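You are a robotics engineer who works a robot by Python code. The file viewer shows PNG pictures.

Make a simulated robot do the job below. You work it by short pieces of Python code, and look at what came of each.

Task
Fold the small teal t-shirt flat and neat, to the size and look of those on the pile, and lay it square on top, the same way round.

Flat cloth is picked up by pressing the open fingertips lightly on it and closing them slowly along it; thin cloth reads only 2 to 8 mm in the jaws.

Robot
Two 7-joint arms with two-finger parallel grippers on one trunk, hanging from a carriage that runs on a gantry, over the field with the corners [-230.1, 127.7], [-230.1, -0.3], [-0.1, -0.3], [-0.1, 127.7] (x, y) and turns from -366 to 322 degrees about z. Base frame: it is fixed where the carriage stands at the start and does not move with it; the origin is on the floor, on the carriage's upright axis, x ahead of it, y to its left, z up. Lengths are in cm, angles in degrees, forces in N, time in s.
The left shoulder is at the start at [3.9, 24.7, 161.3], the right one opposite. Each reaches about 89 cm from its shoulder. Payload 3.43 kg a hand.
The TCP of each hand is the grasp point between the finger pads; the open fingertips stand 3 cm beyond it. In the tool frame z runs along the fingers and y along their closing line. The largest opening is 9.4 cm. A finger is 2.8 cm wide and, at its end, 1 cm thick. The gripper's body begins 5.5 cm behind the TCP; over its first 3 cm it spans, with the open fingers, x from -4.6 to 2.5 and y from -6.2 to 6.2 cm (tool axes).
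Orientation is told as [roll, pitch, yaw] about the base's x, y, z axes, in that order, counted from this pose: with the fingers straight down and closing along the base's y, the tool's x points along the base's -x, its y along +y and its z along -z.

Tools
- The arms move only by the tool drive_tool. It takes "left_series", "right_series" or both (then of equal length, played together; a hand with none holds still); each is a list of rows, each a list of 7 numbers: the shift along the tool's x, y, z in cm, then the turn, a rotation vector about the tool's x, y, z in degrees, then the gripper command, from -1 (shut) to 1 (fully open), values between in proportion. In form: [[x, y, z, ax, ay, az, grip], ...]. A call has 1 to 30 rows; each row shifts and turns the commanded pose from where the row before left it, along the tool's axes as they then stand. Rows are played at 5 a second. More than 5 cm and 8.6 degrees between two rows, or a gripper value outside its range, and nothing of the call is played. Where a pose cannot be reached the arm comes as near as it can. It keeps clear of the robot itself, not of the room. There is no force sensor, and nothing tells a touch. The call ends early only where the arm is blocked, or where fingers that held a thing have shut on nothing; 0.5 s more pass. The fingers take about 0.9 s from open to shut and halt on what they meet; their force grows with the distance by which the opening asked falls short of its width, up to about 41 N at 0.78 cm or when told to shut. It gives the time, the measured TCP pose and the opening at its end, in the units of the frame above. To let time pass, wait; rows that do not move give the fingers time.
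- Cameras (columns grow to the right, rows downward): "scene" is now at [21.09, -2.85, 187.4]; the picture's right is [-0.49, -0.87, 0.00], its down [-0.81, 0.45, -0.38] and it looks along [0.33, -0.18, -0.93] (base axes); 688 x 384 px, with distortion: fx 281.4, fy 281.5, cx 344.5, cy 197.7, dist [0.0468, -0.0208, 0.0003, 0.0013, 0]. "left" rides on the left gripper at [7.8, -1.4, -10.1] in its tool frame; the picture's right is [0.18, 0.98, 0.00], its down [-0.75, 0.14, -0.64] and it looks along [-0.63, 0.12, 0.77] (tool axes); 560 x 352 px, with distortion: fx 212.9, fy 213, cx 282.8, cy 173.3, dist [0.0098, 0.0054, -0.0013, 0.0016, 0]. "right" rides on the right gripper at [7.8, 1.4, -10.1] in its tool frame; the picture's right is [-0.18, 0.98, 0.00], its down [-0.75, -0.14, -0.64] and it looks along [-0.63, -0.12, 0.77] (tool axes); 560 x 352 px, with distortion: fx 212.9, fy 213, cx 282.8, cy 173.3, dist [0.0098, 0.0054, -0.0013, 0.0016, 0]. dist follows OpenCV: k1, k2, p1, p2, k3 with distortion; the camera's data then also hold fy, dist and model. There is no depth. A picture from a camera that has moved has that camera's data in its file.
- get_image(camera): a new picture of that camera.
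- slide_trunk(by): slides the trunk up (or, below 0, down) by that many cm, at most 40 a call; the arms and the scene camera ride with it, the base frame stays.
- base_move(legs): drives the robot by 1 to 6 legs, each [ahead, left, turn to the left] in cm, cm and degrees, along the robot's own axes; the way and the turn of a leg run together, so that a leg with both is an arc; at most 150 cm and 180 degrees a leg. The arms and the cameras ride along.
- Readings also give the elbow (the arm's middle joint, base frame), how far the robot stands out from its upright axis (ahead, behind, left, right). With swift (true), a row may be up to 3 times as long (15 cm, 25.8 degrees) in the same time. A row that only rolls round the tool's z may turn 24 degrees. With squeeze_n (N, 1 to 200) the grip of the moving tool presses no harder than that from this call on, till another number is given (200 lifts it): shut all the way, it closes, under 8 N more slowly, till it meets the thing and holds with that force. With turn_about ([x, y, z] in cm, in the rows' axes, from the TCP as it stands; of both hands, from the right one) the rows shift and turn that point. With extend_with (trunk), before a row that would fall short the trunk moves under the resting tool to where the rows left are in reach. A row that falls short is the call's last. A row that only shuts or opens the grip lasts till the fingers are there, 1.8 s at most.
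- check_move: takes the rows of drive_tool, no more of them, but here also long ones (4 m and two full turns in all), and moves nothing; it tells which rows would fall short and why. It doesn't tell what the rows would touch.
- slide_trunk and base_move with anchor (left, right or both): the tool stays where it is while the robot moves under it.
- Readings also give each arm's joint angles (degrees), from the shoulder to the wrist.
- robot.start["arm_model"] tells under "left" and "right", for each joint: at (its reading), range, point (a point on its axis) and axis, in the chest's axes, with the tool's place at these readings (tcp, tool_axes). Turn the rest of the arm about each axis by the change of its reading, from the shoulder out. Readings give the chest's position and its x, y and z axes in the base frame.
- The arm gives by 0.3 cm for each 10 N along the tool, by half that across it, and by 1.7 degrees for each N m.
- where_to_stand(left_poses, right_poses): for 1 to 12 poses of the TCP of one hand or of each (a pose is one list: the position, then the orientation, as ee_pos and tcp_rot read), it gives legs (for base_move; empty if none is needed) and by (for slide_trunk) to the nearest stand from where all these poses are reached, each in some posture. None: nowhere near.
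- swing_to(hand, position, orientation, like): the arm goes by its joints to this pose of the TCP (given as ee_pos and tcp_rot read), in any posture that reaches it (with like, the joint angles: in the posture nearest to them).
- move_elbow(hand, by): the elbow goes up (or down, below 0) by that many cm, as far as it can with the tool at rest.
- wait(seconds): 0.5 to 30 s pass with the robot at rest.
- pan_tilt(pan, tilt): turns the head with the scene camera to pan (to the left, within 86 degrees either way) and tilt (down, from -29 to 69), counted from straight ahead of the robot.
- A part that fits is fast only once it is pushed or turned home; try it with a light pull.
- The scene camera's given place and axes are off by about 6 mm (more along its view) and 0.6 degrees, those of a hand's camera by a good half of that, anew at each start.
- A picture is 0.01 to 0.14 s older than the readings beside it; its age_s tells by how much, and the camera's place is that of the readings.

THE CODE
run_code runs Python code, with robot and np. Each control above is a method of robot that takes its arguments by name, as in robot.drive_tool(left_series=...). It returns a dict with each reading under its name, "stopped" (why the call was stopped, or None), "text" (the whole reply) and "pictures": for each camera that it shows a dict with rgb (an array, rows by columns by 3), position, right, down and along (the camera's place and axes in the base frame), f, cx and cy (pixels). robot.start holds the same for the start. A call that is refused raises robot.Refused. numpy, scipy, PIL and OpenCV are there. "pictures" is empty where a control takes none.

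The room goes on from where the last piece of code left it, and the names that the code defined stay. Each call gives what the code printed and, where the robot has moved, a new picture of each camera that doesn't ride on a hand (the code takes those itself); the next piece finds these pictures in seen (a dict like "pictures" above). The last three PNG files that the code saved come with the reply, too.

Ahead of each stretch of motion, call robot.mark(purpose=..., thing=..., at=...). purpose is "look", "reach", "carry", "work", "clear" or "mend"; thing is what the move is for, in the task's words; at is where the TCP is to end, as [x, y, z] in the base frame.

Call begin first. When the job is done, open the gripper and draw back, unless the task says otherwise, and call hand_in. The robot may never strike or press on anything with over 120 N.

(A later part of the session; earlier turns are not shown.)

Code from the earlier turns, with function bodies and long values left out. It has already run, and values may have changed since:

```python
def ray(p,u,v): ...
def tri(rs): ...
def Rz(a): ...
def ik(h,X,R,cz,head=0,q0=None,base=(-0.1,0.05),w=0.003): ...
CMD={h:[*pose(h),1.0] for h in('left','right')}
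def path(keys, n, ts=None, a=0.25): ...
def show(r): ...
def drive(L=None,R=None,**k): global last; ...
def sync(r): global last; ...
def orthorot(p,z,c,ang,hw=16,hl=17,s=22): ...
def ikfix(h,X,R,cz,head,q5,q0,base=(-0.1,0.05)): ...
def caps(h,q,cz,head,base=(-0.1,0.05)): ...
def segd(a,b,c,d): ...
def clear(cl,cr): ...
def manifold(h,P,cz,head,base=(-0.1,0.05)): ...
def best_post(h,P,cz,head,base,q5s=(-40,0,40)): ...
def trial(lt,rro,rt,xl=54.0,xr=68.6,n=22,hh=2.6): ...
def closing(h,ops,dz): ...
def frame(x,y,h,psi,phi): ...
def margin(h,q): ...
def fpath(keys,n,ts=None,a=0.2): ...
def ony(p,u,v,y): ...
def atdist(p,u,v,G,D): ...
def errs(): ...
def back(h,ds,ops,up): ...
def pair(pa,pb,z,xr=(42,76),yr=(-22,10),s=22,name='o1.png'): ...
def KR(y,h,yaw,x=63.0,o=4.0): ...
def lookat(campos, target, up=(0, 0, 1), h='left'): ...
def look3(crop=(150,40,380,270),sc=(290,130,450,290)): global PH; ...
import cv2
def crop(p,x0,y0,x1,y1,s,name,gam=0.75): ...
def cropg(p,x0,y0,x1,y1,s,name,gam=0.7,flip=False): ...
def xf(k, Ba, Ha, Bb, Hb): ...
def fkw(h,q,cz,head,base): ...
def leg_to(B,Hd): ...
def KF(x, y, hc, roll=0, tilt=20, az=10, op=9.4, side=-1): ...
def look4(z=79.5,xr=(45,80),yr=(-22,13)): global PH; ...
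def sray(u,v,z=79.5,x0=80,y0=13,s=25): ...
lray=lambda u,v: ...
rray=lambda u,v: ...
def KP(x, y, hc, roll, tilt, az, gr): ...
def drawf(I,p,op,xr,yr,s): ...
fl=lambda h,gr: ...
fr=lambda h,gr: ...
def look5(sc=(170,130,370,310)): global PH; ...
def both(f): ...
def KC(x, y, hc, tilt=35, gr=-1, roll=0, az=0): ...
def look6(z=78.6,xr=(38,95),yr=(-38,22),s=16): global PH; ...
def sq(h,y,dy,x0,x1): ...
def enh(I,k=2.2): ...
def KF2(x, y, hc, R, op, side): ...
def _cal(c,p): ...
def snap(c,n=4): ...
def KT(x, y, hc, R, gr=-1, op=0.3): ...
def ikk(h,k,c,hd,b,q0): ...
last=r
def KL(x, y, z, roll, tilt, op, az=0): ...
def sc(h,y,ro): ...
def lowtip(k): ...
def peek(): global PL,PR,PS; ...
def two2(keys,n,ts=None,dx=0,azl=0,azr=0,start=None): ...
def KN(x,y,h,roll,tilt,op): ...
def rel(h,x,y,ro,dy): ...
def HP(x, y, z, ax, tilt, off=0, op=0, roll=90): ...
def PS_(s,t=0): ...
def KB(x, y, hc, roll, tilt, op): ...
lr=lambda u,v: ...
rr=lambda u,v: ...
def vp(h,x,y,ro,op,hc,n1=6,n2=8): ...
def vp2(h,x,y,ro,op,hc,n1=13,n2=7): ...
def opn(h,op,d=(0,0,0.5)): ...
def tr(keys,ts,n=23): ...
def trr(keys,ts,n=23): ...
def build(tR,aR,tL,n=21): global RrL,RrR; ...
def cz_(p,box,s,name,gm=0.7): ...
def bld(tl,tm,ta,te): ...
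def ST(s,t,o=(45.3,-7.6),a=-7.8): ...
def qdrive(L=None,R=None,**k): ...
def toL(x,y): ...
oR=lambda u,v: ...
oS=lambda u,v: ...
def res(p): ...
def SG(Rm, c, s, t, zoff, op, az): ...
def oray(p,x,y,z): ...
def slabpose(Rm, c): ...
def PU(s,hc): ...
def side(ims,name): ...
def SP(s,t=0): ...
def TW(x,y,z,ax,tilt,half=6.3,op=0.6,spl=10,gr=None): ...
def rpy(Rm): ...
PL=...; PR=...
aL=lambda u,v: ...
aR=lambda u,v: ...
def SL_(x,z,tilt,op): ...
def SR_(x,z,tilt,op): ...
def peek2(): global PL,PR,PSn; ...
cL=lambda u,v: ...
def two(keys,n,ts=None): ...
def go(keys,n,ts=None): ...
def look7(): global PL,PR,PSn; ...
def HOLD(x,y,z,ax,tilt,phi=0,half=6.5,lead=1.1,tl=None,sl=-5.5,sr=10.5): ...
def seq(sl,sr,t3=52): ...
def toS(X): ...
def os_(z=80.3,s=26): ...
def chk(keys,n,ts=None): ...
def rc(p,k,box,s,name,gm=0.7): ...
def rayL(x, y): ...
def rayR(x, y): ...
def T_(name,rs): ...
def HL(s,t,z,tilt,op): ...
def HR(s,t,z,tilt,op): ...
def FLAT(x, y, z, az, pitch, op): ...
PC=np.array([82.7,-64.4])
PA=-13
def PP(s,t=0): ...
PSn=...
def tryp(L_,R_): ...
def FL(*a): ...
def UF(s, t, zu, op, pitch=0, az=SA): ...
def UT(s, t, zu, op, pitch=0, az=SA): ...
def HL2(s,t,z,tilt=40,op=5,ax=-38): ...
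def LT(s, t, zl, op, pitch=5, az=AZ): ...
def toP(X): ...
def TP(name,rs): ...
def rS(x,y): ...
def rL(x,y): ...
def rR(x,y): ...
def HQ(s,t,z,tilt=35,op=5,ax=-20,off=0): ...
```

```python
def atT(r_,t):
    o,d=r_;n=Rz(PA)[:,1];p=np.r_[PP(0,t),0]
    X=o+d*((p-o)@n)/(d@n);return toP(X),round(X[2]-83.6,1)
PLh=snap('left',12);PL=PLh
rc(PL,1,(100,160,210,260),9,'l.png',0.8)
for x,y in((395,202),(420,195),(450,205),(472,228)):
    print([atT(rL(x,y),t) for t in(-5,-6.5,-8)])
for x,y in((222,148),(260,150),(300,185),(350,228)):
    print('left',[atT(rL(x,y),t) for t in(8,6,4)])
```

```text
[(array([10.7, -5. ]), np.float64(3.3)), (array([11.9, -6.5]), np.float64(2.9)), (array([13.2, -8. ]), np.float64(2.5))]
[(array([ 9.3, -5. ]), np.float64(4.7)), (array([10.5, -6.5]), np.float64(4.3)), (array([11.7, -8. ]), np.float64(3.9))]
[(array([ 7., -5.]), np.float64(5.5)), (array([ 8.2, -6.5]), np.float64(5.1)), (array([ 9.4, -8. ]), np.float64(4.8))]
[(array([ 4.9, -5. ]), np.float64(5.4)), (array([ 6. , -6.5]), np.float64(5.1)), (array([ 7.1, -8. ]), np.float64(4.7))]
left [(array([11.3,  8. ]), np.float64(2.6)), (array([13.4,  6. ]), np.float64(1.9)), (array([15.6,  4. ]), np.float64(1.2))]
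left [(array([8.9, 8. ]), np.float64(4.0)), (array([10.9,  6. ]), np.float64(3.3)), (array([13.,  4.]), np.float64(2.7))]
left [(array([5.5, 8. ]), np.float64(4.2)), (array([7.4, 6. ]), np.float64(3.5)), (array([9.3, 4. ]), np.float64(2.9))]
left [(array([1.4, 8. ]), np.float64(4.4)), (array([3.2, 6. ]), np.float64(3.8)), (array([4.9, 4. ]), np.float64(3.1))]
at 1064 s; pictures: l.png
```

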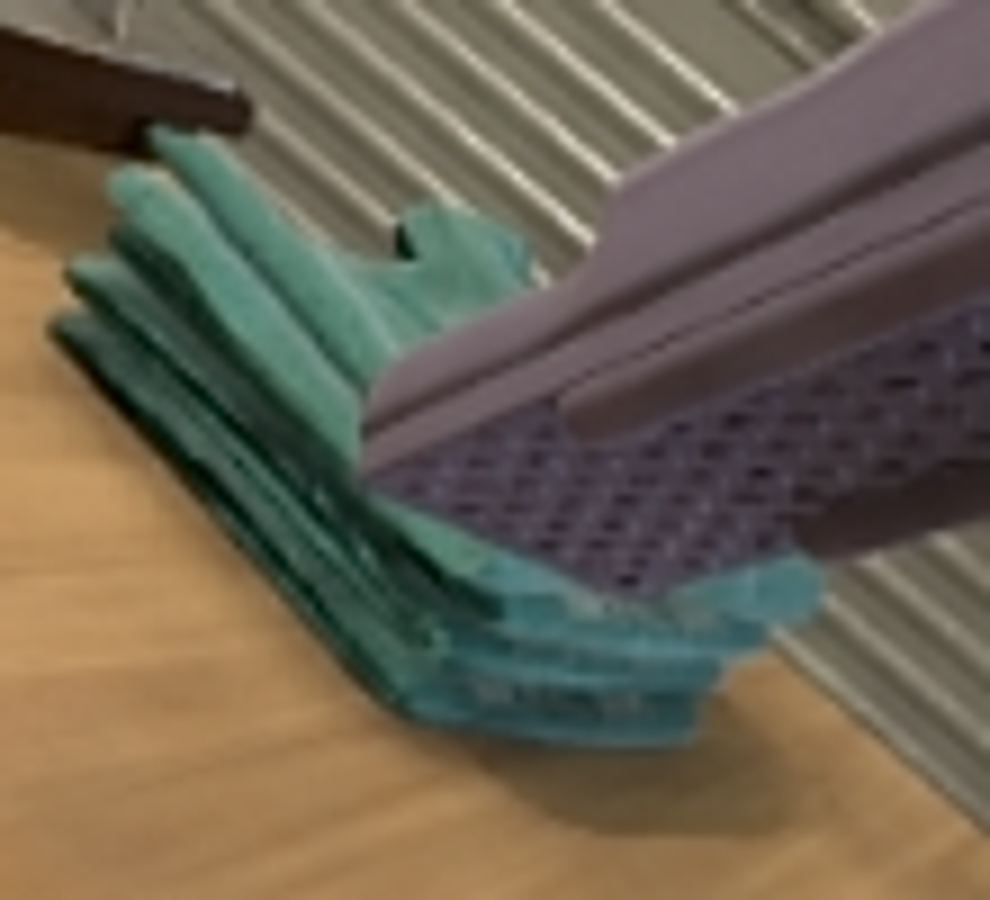

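```python
def IR(s,t,h,pitch=12,az=-36,op=9.4):
    # outer corner of the lower fingertip at pile point (s,t), h above the top slab
    X,R,gr=FLAT(*PP(s,t),83.6+h,az,pitch,op);up=R[:,1]*np.sign(R[2,1])
    return (X+up*(op/2+1.0),R,gr)
for head in (15,25,35,45):
  for cz in (95,102,110):
    out=[]
    for s,t in ((5,-6),(8,-7.2),(10,-8),(9,7)):
        X,R,_=IR(s,t,2.3)
        q,e,a=ik('right',X,R,cz,head,[60,60,-20,30,0,0,-30],base=(-0.3,-0.2));out.append((q.round().astype(int).tolist(),round(float(e),1)))
    print(head,cz,out[0],[(o[0][3],o[1]) for o in out[1:]])
print(last['stands out'])
```

```text
15 95 ([80, 53, -33, 18, -6, -21, -48], 0.0) [(10, 3.0), (10, 5.1), (10, 0.8)]
15 102 ([76, 50, -32, 11, -2, -14, -47], 0.1) [(10, 3.2), (10, 5.4), (10, 1.0)]
15 110 ([69, 49, -47, 10, 1, -9, -26], 1.2) [(10, 4.3), (10, 6.4), (10, 2.1)]
25 95 ([55, 74, -22, 38, -12, -27, -31], 0.0) [(10, 1.0), (10, 3.1), (37, 0.0)]
25 102 ([43, 72, -19, 37, -7, -22, -27], 0.0) [(10, 1.2), (10, 3.4), (35, 0.0)]
25 110 ([43, 66, -22, 28, 0, -15, -27], 0.0) [(10, 2.3), (10, 4.5), (23, 0.0)]
35 95 ([13, 70, 47, 45, -11, -32, -58], 0.0) [(12, 0.0), (10, 2.0), (47, 0.0)]
35 102 ([4, 68, 45, 44, -7, -25, -51], 0.0) [(10, 0.2), (10, 2.3), (47, 0.0)]
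35 110 ([-1, 69, 28, 37, -2, -16, -31], 0.0) [(10, 1.3), (10, 3.4), (40, 0.0)]
45 95 ([8, 67, 84, 46, -7, -35, -89], 0.0) [(8, 0.1), (10, 1.9), (53, 0.0)]
45 102 ([-10, 63, 83, 44, -10, -26, -71], 0.0) [(6, 0.2), (10, 2.2), (51, 0.0)]
45 110 ([-22, 63, 69, 37, -5, -14, -48], 0.0) [(10, 1.2), (10, 3.3), (45, 0.0)]
[82.0, 9.0, 41.0, 67.0]
at 1064 s; pictures: none, as the robot has not moved
```

```python
a=list(CMD['left']);b=list(CMD['right'])
ok=False
for tgt,ti,az in (((42,16,103),55,-15),((45,14,102),55,-20),((46,10,103),58,-25)):
    kL=(np.array(tgt,float),HP(0,0,0,az,ti,0,8,-90)[1],1)
    L_=path([a,kL],14);R_=path([b,IR(-9,-1,9,18,-32)],14)
    if tryp(L_,R_): ok=True;break
```

```text
[2.5 2.2] [0.2 2.7] left hand would fall short: row 11, 12, 13, 14 (row 11: joint 4, 5 at its end (1 is at the shoulder); short by 1.4 cm and 1.0 degrees; the last pose is in reach with the trunk moved by 15.0 cm; with extend_with the robot looks for a place from which the rows are in reach)
[2.2 1.8] [0.2 2.7] left hand would fall short: row 14 (row 14: joint 4, 5 at its end (1 is at the shoulder); short by 0.7 cm and 1.0 degrees; the last pose is in reach with the trunk moved by 5.0 cm; with extend_with the robot looks for a place from which the rows are in reach)
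[1.8 1.6] [0.2 2.7] every row is in reach
at 1064 s; pictures: scene
```

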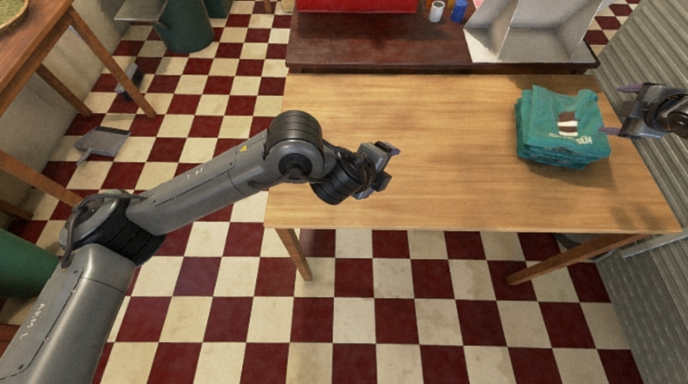

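```python
robot.mark(purpose='reach',thing='small teal t-shirt',at=list(R_[-1][0]))
r=drive(L_,R_)
leg=leg_to((-0.1,-0.2),35);print(leg)
r=robot.base_move(legs=[leg],anchor='right');sync(r);show(r);print(r['stopped'])
```

```text
left [46.01, 9.98, 102.99] [58.0, 0.0, -115.2] gap 9.23 q [60.3, 53.4, -56.8, 142.3, -70.5, -52.5, 43.2] elb [27.4, 48.4, 110.3] err [ 0.01 -0.02 -0.01]
right [72.87, -62.56, 98.88] [-72.0, 0.0, 58.0] gap 9.2 q [50.2, 43.2, -37.2, 57.7, -1.5, -34.4, -31.1] elb [21.6, -48.1, 105.2] err [ 0.09  0.21 -0.07]
chest [-0.44, 0.09, 119.87] [-0.94, -0.11, -4.5] t 1067.7 stopped None
[0.8025474815255922, -0.31395764522490677, 39.5]
left [41.08, 23.75, 103.05] [57.9, -0.1, -97.3] gap 9.23 q [61.4, 53.7, -57.8, 142.4, -70.2, -52.2, 43.7] elb [11.7, 54.8, 110.7] err [0. 0. 0.]
right [72.96, -62.53, 99.02] [-72.3, -0.1, 58.4] gap 9.2 q [12.9, 76.6, -20.1, 77.2, -4.3, -36.7, -0.7] elb [22.0, -53.5, 111.9] err [0. 0. 0.]
chest [-0.09, 0.08, 119.85] [-0.1, -0.08, 13.5] t 1070.9 stopped None
None
at 1071 s; pictures: scene
```

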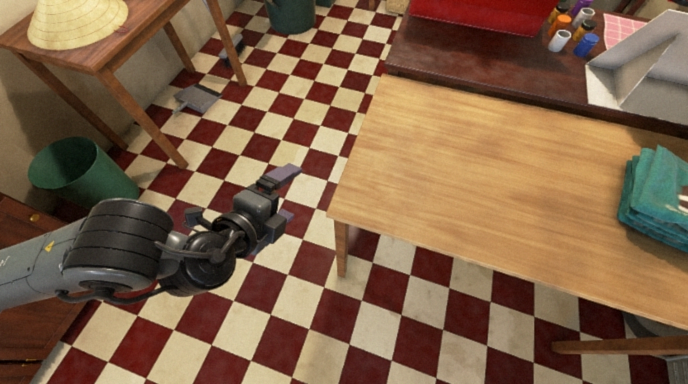

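```python
print([l for l in r['text'].split('\n') if ':' not in l or 'leg' in l or 'cut' in l])
r=robot.base_move(legs=[[0,0,21.5]],anchor='right');sync(r);show(r)
if r['robot x, y, heading'][2]>30:
    r=robot.slide_trunk(by=-19,anchor='right');sync(r);show(r)
r=robot.pan_tilt(pan=-72,tilt=35);sync(r)
look7();enh(orthorot(PSn,85.5,PC,PA,16,19,26),1.5).save('s.png')
```

```text
['cut short: leg 1']
left [29.56, 37.2, 103.06] [57.9, 0.0, -75.9] gap 9.23 q [61.4, 53.7, -57.8, 142.4, -70.2, -52.2, 43.7] elb [-9.1, 55.3, 110.7] err [0. 0. 0.]
right [72.93, -62.54, 98.99] [-72.3, -0.4, 58.3] gap 9.2 q [-1.0, 116.5, -73.2, 85.4, 12.7, -36.1, 64.4] elb [36.4, -43.0, 132.29] err [0. 0. 0.]
chest [-0.09, 0.1, 119.86] [-0.43, 0.1, 35.1] t 1074.6 stopped None
left [29.53, 37.22, 84.11] [58.0, 0.0, -75.9] gap 9.23 q [61.8, 53.7, -58.0, 142.5, -70.5, -52.0, 44.1] elb [-9.1, 55.3, 91.8] err [0. 0. 0.]
right [72.94, -62.5, 99.06] [-72.4, -0.3, 58.4] gap 9.2 q [4.1, 138.9, -71.6, 90.8, 3.7, -19.9, 71.1] elb [30.8, -38.2, 124.4] err [0. 0. 0.]
chest [-0.1, 0.1, 100.79] [-0.44, 0.1, 35.1] t 1077.9 stopped None
at 1080 s; pictures: scene, l.png, r.png, s.png
```

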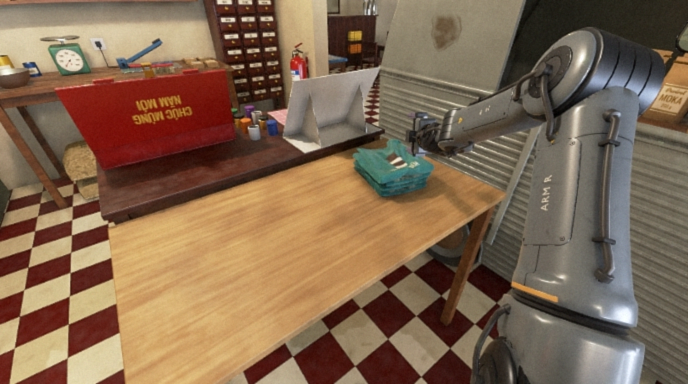

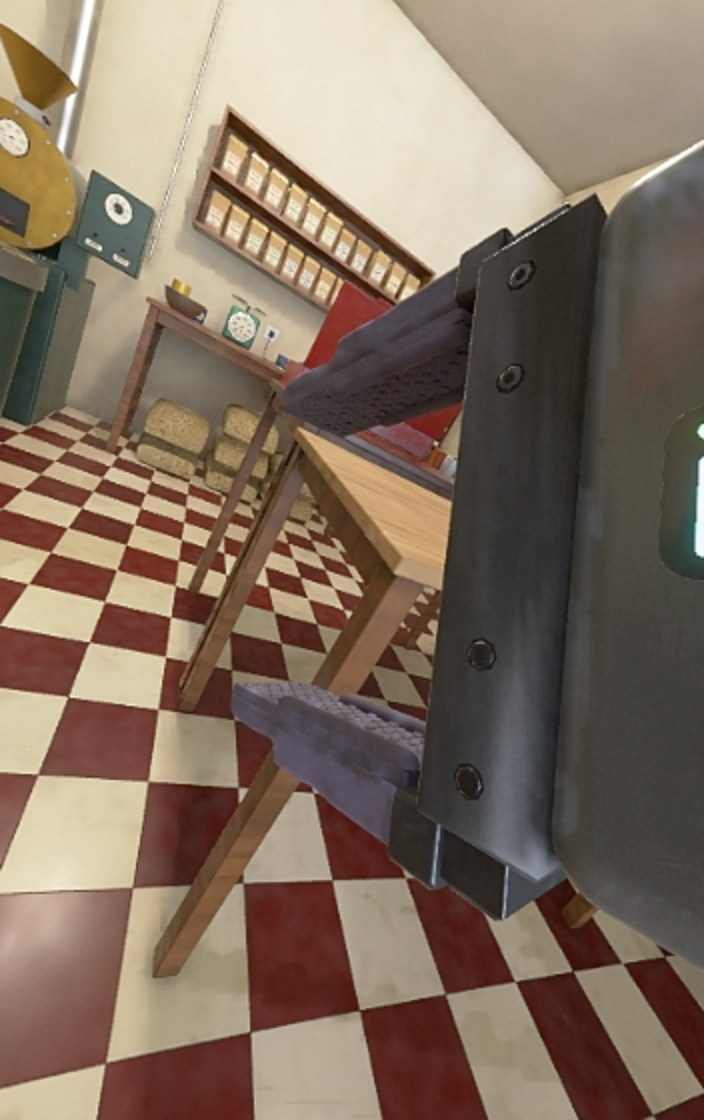

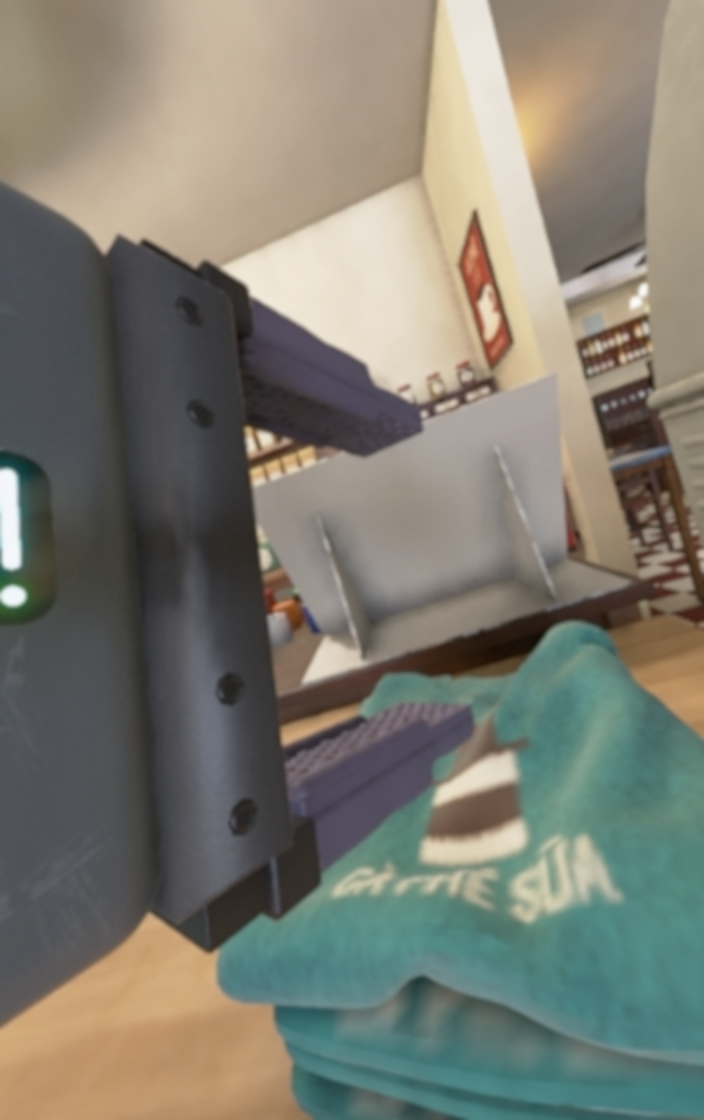

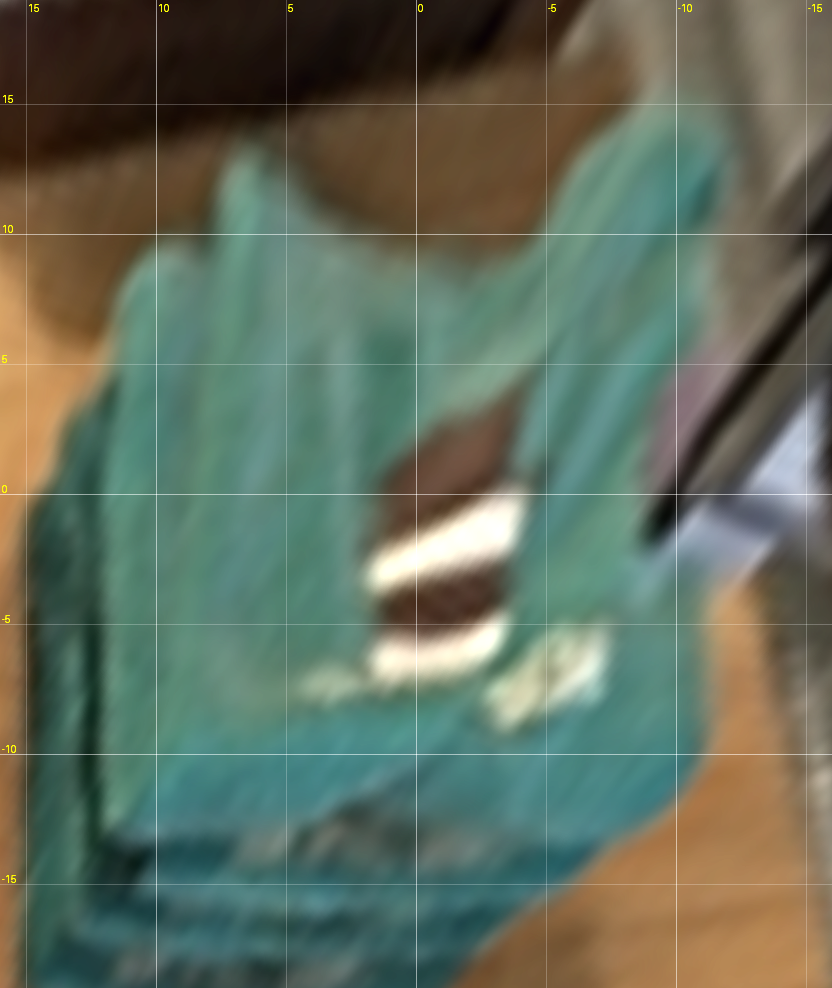

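```python
b=list(CMD['right'])
for se,pt in ((8.4,10),(8.0,10),(7.6,10),(7.2,10)):
    R_=path([b,IR(0,-5,7.5,12,-36),IR(3.2,-6.0,5.6,pt,-38),IR(3.8,-6.2,2.7,pt,-38)],18,[0,2,3,4.3])
    R_+=path([R_[-1],IR(se,-7.2,2.6,pt,-38)],11)
    if tryp(None,R_): print(se);break
```

```text
[1.4 1.1] every row is in reach
8.4
at 1080 s; pictures: scene
```

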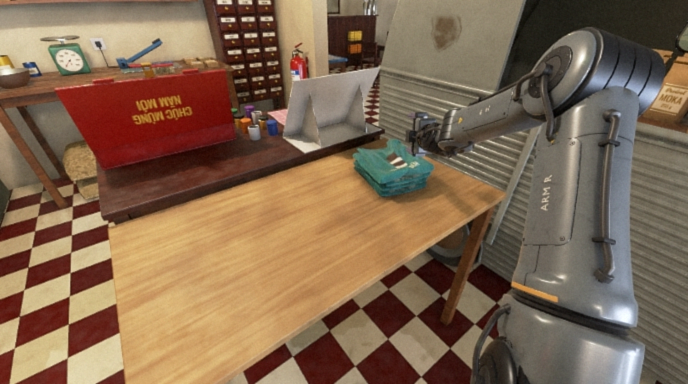

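```python
RS=R_
robot.mark(purpose='work',thing='small teal t-shirt',at=list(RS[17][0]))
r=drive(None,RS[:18])
def look8():
    global PR,PSn
    PR=snap('right',5);PSn=snap('scene',8)
    rc(PR,-1,(112,230,352,560),3,'r.png',0.7);cz_(PSn,(340,115,460,210),9,'s.png',0.9)
look8()
```

```text
left [29.54, 37.22, 84.06] [58.0, 0.0, -75.9] gap 9.23 q [61.6, 53.7, -58.0, 142.5, -70.2, -52.1, 43.8] elb [-9.2, 55.3, 91.69] err [0.01 0.   0.  ]
right [83.42, -70.13, 92.42] [-80.1, -0.2, 51.9] gap 9.2 q [-14.3, 110.3, -48.5, 51.3, -2.2, -19.6, 66.3] elb [39.6, -41.9, 109.6] err [-0.04 -0.04 -0.01]
chest [-0.08, 0.11, 100.83] [-0.43, 0.1, 35.1] t 1083.7 stopped None
at 1088 s; pictures: scene, r.png, s.png
```

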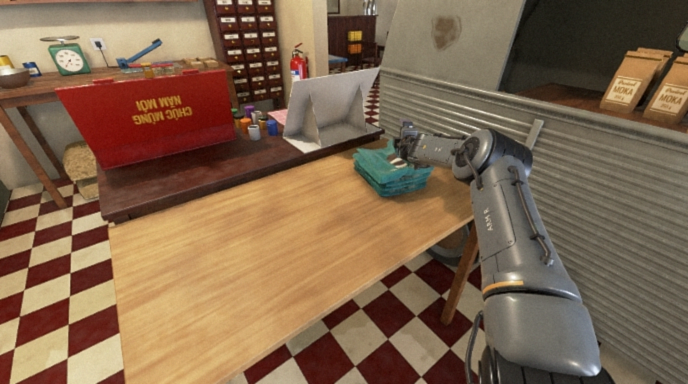

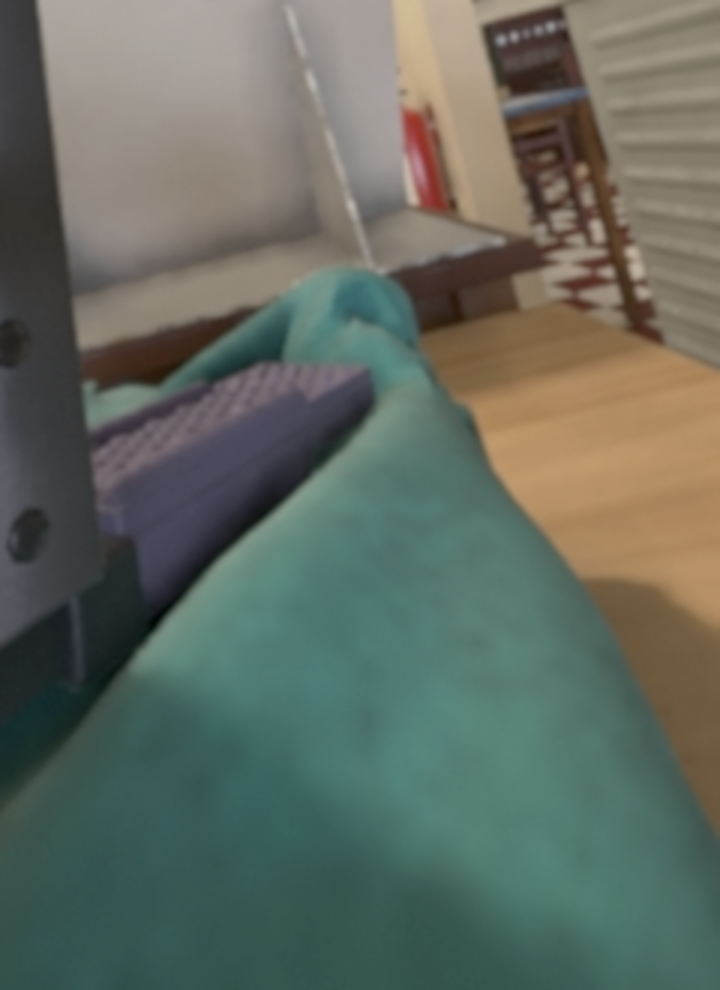

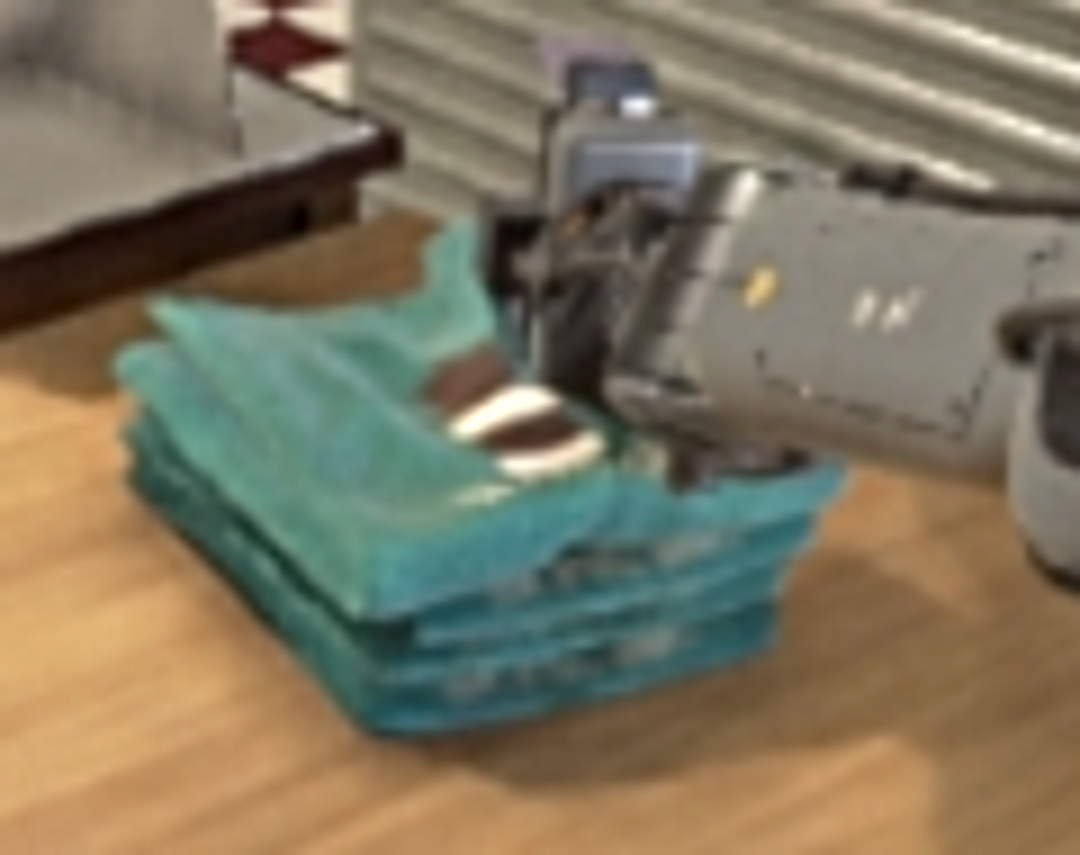

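```python
robot.mark(purpose='work',thing='small teal t-shirt',at=list(RS[-1][0]))
r=drive(None,RS[18:]);look8()
for se in (11,10.5,10,9.5):
    print(se,end=' ');tryp(None,path([list(CMD['right']),IR(se,-7.6,2.4,8,-38)],6))
```

```text
left [29.53, 37.24, 84.06] [58.0, 0.0, -75.9] gap 9.23 q [61.5, 53.7, -57.9, 142.4, -70.2, -52.2, 43.7] elb [-9.2, 55.3, 91.69] err [0.   0.02 0.  ]
right [87.58, -71.96, 92.34] [-80.0, -0.2, 52.0] gap 9.2 q [77.1, 77.7, -85.9, 10.7, -6.5, -4.7, 9.1] elb [44.2, -38.5, 98.8] err [-0.14  0.14  0.01]
chest [-0.09, 0.12, 100.84] [-0.43, 0.11, 35.1] t 1093.7 stopped None
11  [0.5 0.4] right hand would fall short: row 1, 2, 3, 4, 5 (row 1: the arm is stretched; short by 0.4 cm and 0.0 degrees; no clear posture reaches the last pose from here; with extend_with the robot looks for a place from which the rows are in reach)
10.5  [0.4 0.4] right hand would fall short: row 1, 2, 3, 4, 5 (row 1: the arm is stretched; short by 0.4 cm and 0.0 degrees; no clear posture reaches the last pose from here; with extend_with the robot looks for a place from which the rows are in reach)
10  [0.3 0.4] right hand would fall short: row 1, 3 (row 1: the arm is stretched; short by 0.3 cm and 0.0 degrees; no clear posture reaches the last pose from here; with extend_with the robot looks for a place from which the rows are in reach)
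9.5  [0.2 0.4] right hand would fall short: row 3, 5 (row 3: the arm is stretched; short by 0.4 cm and 0.0 degrees; no clear posture reaches the last pose from here; with extend_with the robot looks for a place from which the rows are in reach)
at 1094 s; pictures: scene, r.png, s.png
```

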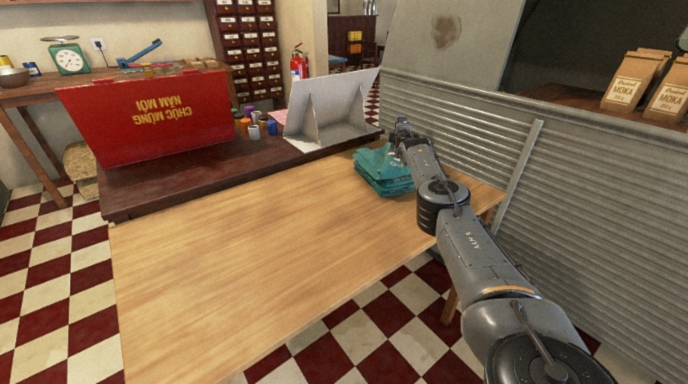

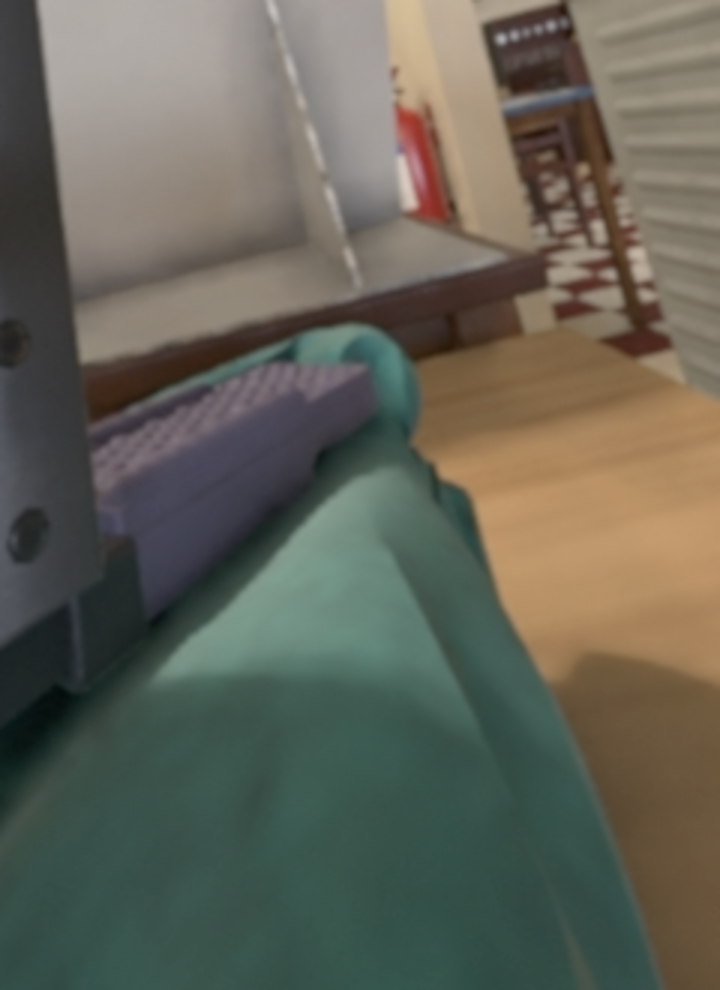

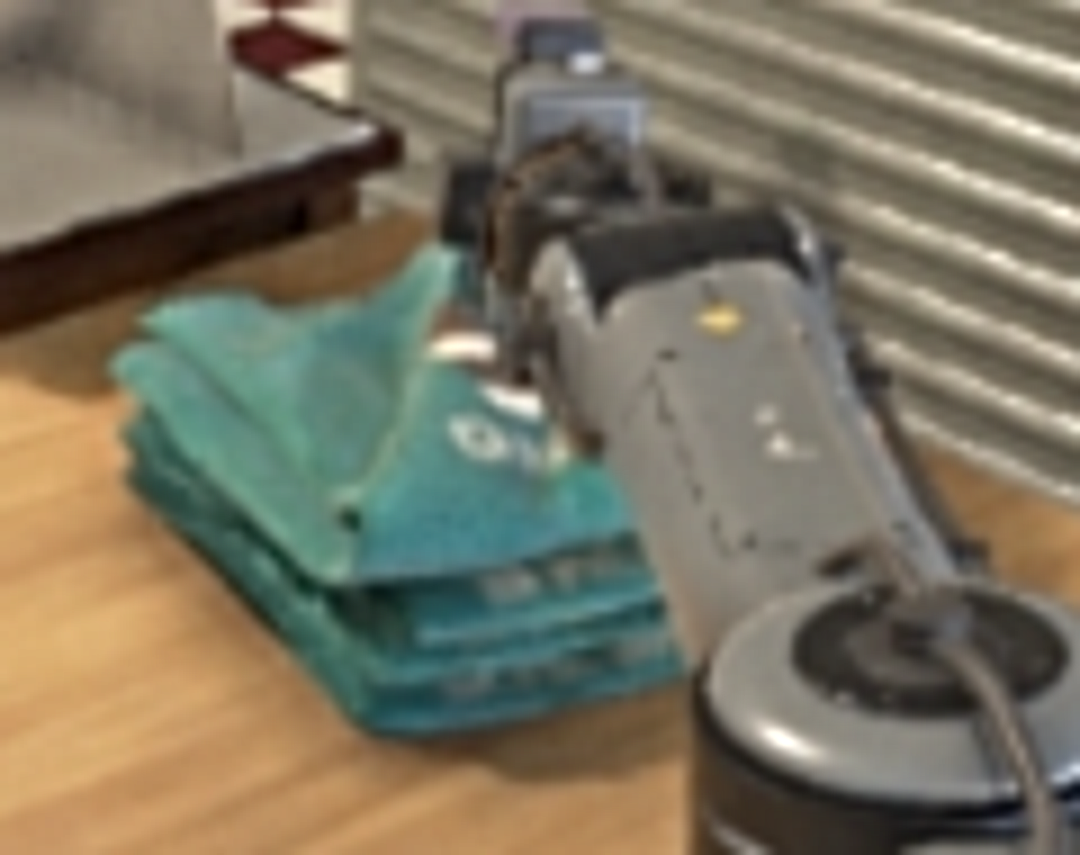

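```python
R_=path([list(CMD['right']),IR(5.7,-6.55,2.6,10,-38)],9)
if tryp(None,R_):
    robot.mark(purpose='mend',thing='small teal t-shirt',at=list(R_[-1][0]))
    r=drive(None,R_);look8()
```

```text
[0.4 0. ] every row is in reach
left [29.53, 37.21, 84.05] [57.9, 0.0, -75.9] gap 9.23 q [61.3, 53.8, -58.0, 142.4, -69.9, -52.3, 43.4] elb [-9.2, 55.3, 91.8] err [ 0.   -0.01 -0.01]
right [85.19, -70.95, 92.32] [-80.1, -0.2, 51.9] gap 9.2 q [72.1, 93.8, -85.8, 41.1, -6.2, -18.5, 15.5] elb [37.6, -45.1, 100.9] err [-0.04 -0.1  -0.01]
chest [-0.09, 0.09, 100.91] [-0.43, 0.1, 35.1] t 1095.8 stopped None
at 1096 s; pictures: scene, r.png, s.png
```

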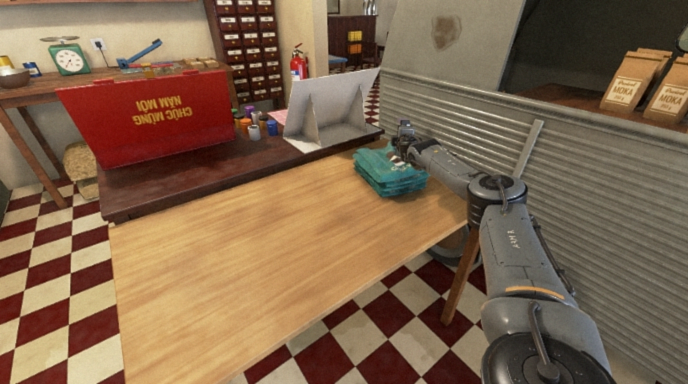

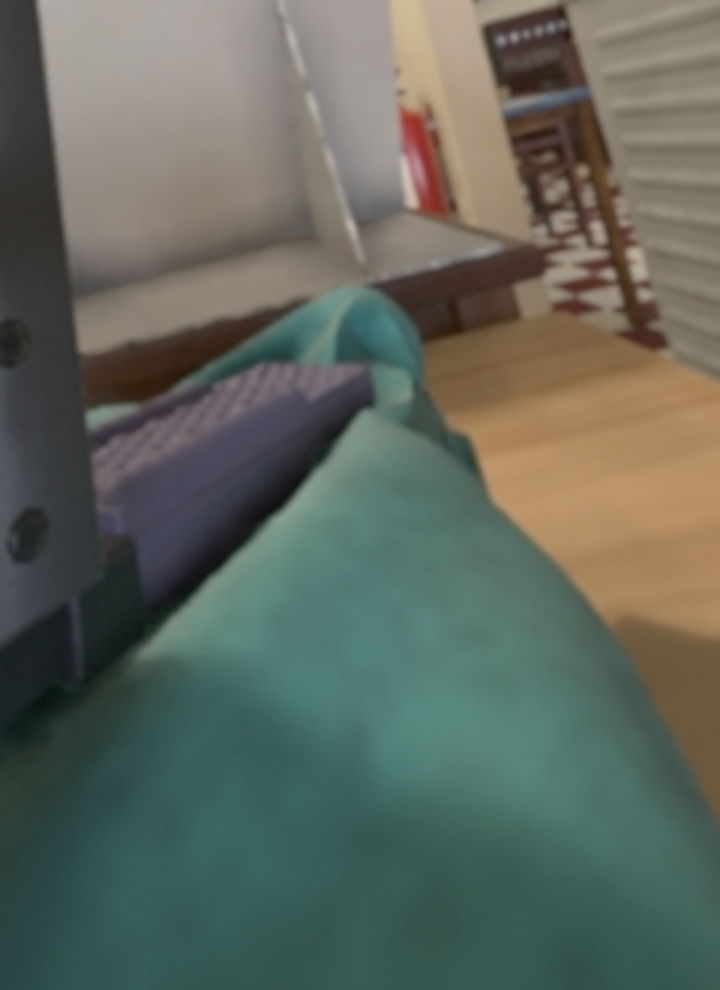

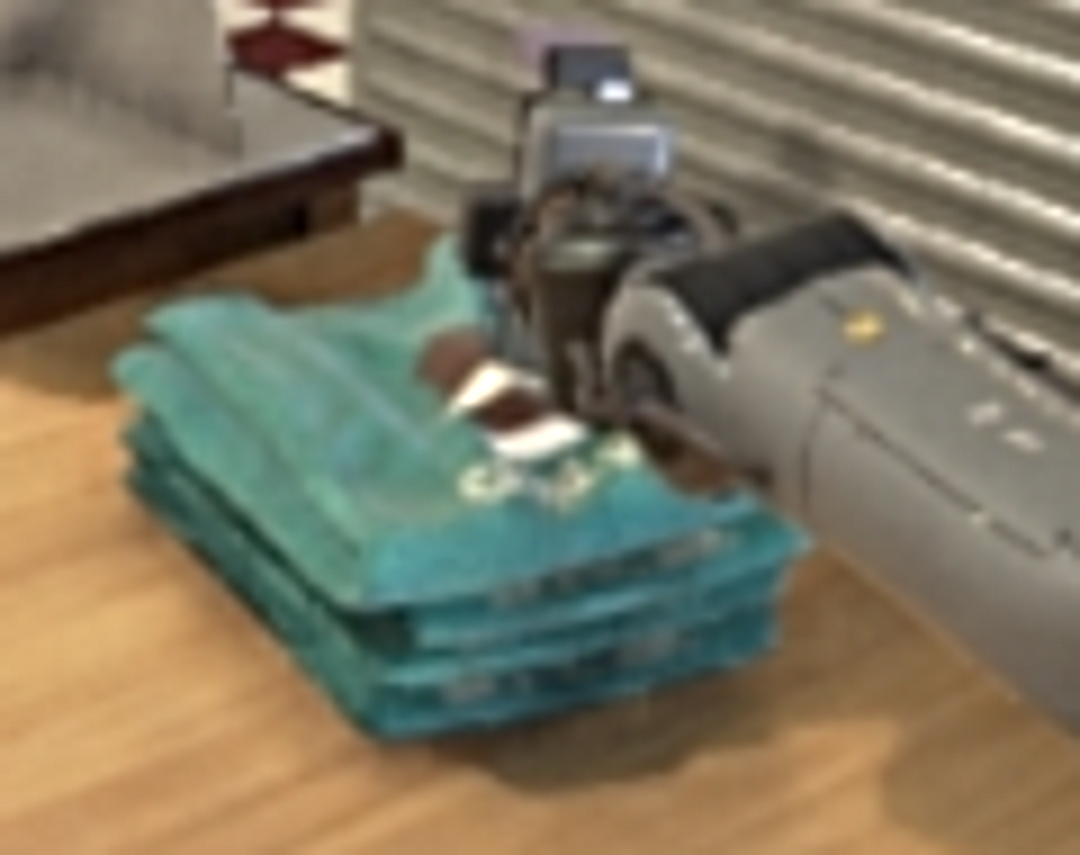

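```python
R_=path([list(CMD['right']),IR(5.5,-6.5,6.5,11,-38),IR(2,-5,10,20,-36)],12,[0,1,2])
if tryp(None,R_):
    robot.mark(purpose='clear',thing='small teal t-shirt',at=list(R_[-1][0]))
    r=drive(None,R_);look8()
```

```text
[1.  1.9] every row is in reach
left [29.54, 37.21, 84.05] [57.9, 0.0, -75.9] gap 9.23 q [61.4, 53.8, -58.0, 142.4, -69.9, -52.3, 43.4] elb [-9.2, 55.3, 91.7] err [ 0.01 -0.01 -0.01]
right [82.83, -69.21, 99.91] [-69.9, 0.0, 54.1] gap 9.2 q [81.7, 98.0, -63.9, 47.3, -31.3, -24.2, -3.4] elb [35.4, -46.5, 102.59] err [ 0.01  0.   -0.07]
chest [-0.11, 0.1, 100.91] [-0.44, 0.1, 35.1] t 1098.8 stopped None
at 1099 s; pictures: scene, r.png, s.png
```

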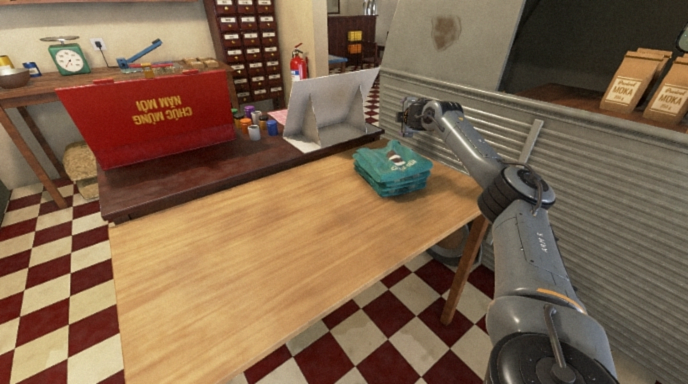

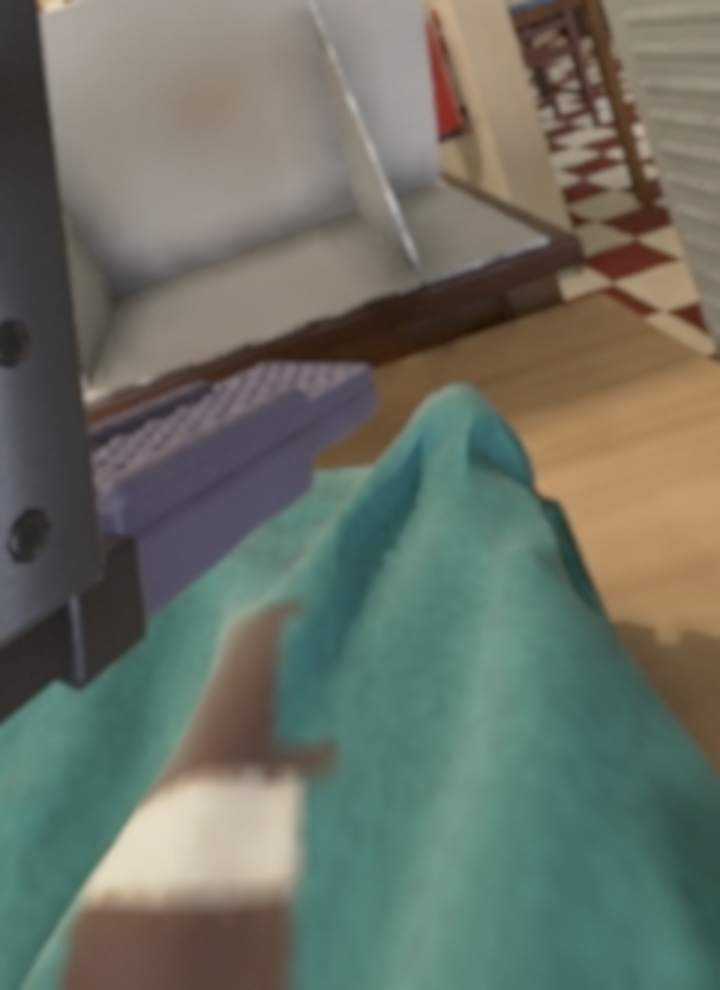

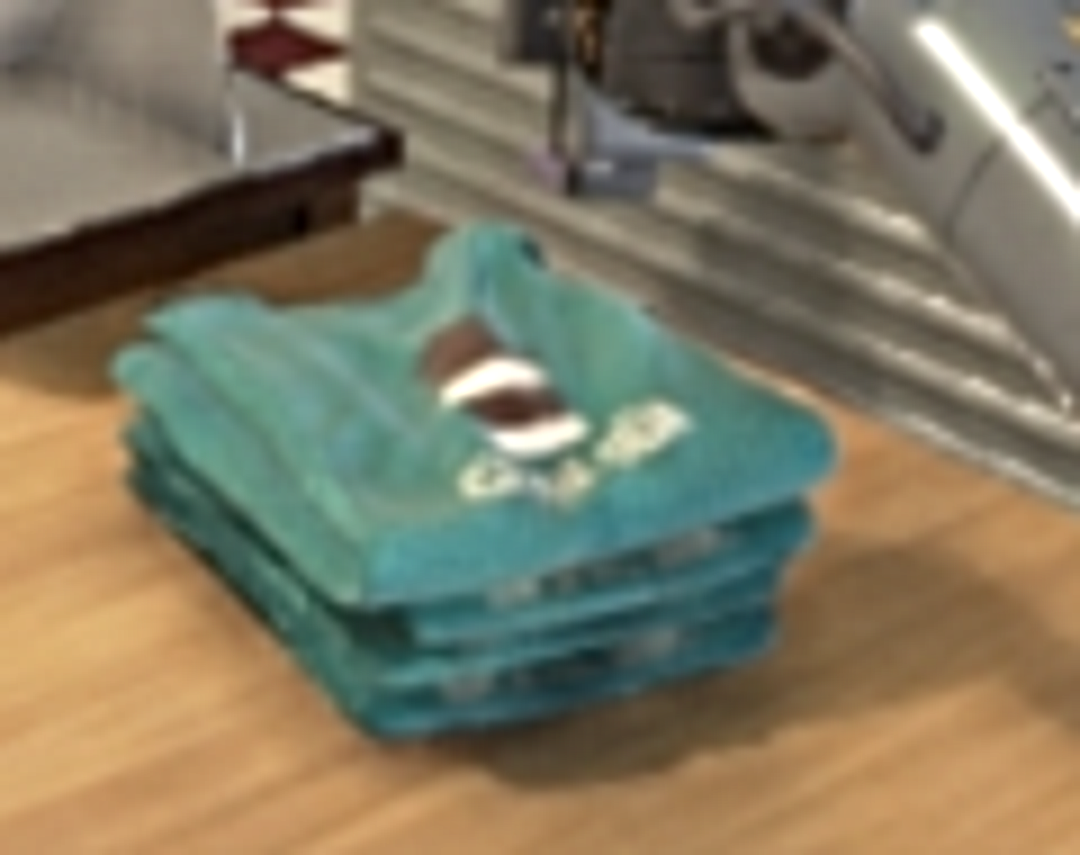

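```python
def rS(x,y): return ray(PSn,340+x/9-0.5,115+y/9-0.5)
def rR(x,y): return rayR(112+x/3-0.5,230+y/3-0.5)
TP('hump top',[rS(485,222),rR(457,385)])
TP('notch',[rS(530,250),rR(480,450)])
TP('cup top right',[rS(470,318),rR(295,605)])
TP('white top right',[rS(545,372),rR(300,778)])
TP('white bottom right',[rS(552,390),rR(295,903)])
enh(orthorot(PR,87.3,PC,PA,16,19,26),1.5).save('r.png')
enh(orthorot(PSn,87.3,PC,PA,16,19,26),1.5).save('s.png')
```

```text
hump top [10.3 -7.7] h 4.2 [0.14, 0.14]
notch [ 6.9 -7.8] h 4.2 [0.09, 0.09]
cup top right [ 2.6 -2.1] h 4.0 [0.06, 0.06]
white top right [-1.6 -2.7] h 3.7 [0.48, 0.48]
white bottom right [-3.  -2.4] h 3.3 [0.19, 0.19]
at 1099 s; pictures: r.png, s.png
```

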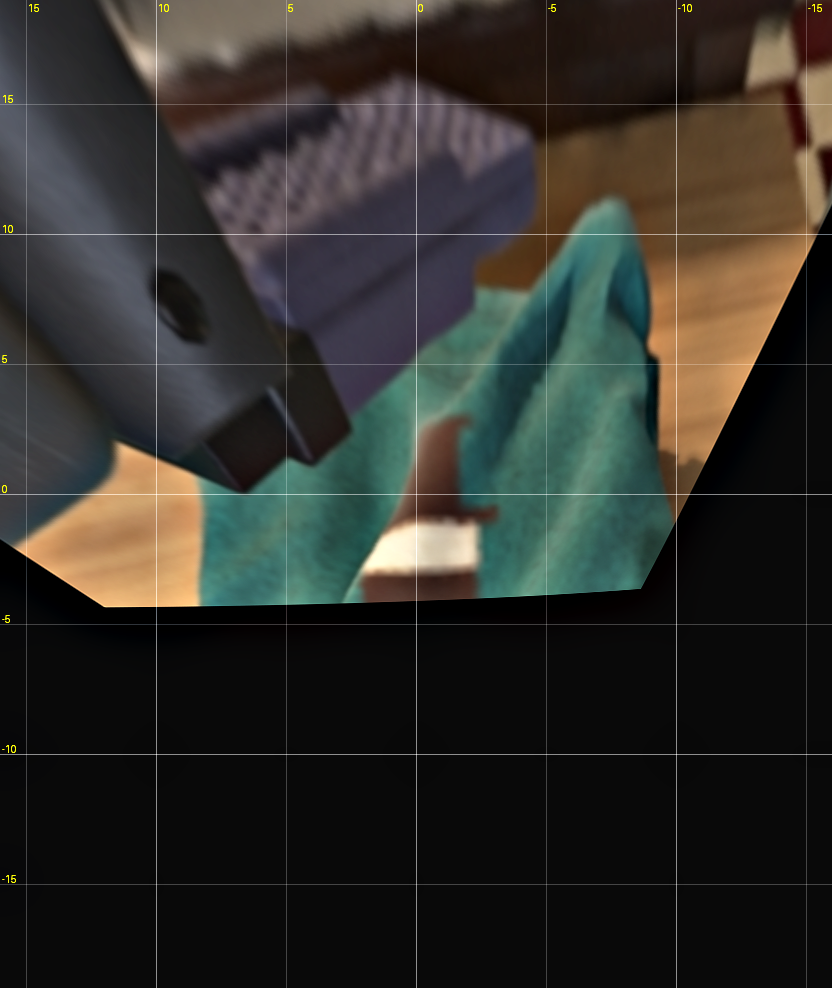

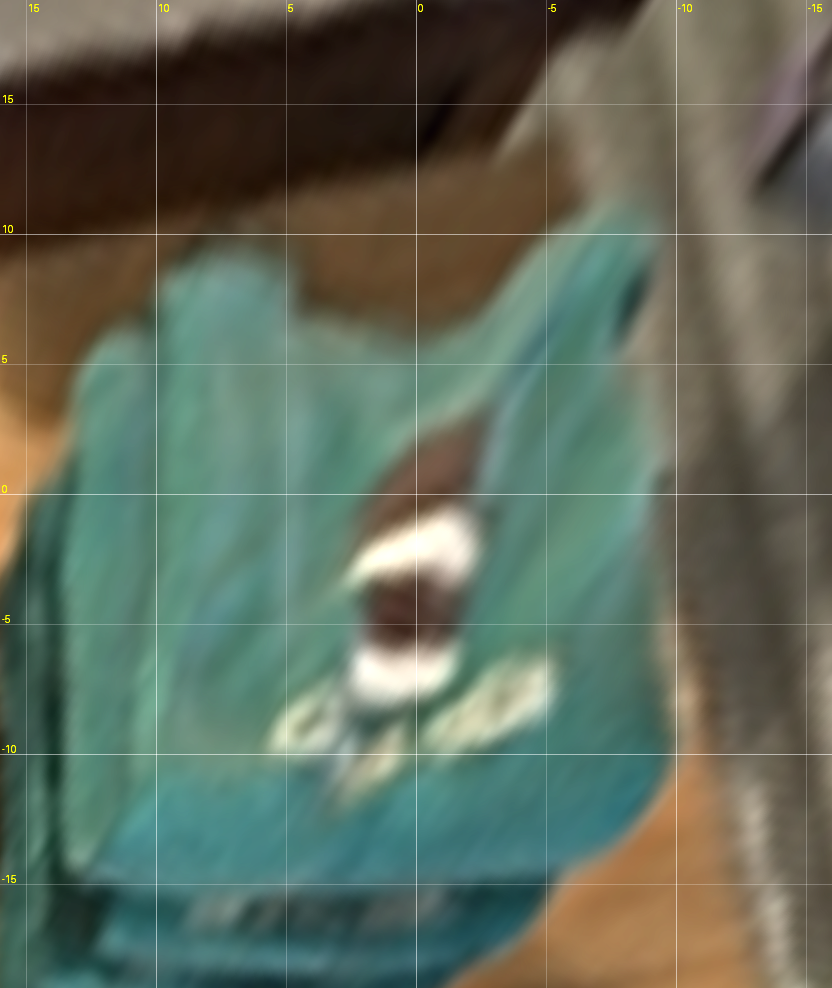

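```python
for x,y in((500,222),(550,265),(620,298),(700,345),(760,378),(815,408)):
    print([atT(rS(x,y),t) for t in(-7,-8,-9)])
TP('A',[rS(690,425)]+[rS(690,425)]) if False else None
for nm,x,y,t in(('left sh',200,297,7),('left sh2',255,298,5.5),('left fold top',375,540,9.5),('C',470,490,5.2),('A',688,425,-4.9)):
    print(nm,atT(rS(x,y),t))
```

```text
[(array([ 8.2, -7. ]), np.float64(5.0)), (array([ 9.6, -8. ]), np.float64(4.3)), (array([11., -9.]), np.float64(3.5))]
[(array([ 4.3, -7. ]), np.float64(4.6)), (array([ 5.6, -8. ]), np.float64(3.9)), (array([ 7., -9.]), np.float64(3.1))]
[(array([-0.6, -7. ]), np.float64(5.2)), (array([ 0.6, -8. ]), np.float64(4.5)), (array([ 1.9, -9. ]), np.float64(3.7))]
[(array([-5.9, -7. ]), np.float64(5.5)), (array([-4.7, -8. ]), np.float64(4.7)), (array([-3.5, -9. ]), np.float64(4.0))]
[(array([-9.5, -7. ]), np.float64(5.7)), (array([-8.4, -8. ]), np.float64(5.0)), (array([-7.3, -9. ]), np.float64(4.3))]
[(array([-12.7,  -7. ]), np.float64(6.0)), (array([-11.6,  -8. ]), np.float64(5.2)), (array([-10.5,  -9. ]), np.float64(4.5))]
left sh (array([8.8, 7. ]), np.float64(3.9))
left sh2 (array([6.9, 5.5]), np.float64(4.4))
left fold top (array([-9.9,  9.5]), np.float64(2.9))
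C (array([-9.2,  5.2]), np.float64(3.6))
A (array([-8.5, -4.9]), np.float64(3.7))
at 1099 s; pictures: none, as the robot has not moved
```

```python
for nm,x,y,t in(('low near-left',365,722,9.3),('low far-left',128,478,9.5),('2nd far-left',122,432,9.7),('tray near-right',812,520,-9.2),('2nd near-right',788,570,-9.2),('low near-right',775,625,-9.2),('hem left',113,365,10.5),('left shoulder tip',145,322,8.3)):
    print(nm,atT(rS(x,y),t))
def projS(X):
    p=PSn;Rm=np.array([p['right'],p['down'],p['along']]);Kk=np.array([[p['f'],0,p['cx']],[0,p['fy'],p['cy']],[0,0,1]])
    u=cv2.projectPoints((Rm@(np.array(X,float)-p['position']))[None],np.zeros(3),np.zeros(3),Kk,np.array(p['dist']))[0][0,0]
    return ((u[0]-340+0.5)*9).round(),((u[1]-115+0.5)*9).round()
X,R,_=CMD['right'];up=R[:,1]*np.sign(R[2,1])
for sx in(-1.4,1.4): print(projS(X+3*R[:,2]-up*4.6+sx*R[:,0]),projS(X+3*R[:,2]-up*5.6+sx*R[:,0]))
```

```text
low near-left (array([-10. ,   9.3]), np.float64(-5.0))
low far-left (array([10.1,  9.5]), np.float64(-4.7))
2nd far-left (array([10.4,  9.7]), np.float64(-2.5))
tray near-right (array([-11.3,  -9.2]), np.float64(0.1))
2nd near-right (array([-10.6,  -9.2]), np.float64(-2.6))
low near-right (array([-10.5,  -9.2]), np.float64(-5.2))
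hem left (array([ 9.7, 10.5]), np.float64(1.1))
left shoulder tip (array([11.2,  8.3]), np.float64(2.0))
(np.float64(521.0), np.float64(141.0)) (np.float64(520.0), np.float64(167.0))
(np.float64(592.0), np.float64(140.0)) (np.float64(591.0), np.float64(166.0))
at 1099 s; pictures: none, as the robot has not moved
```

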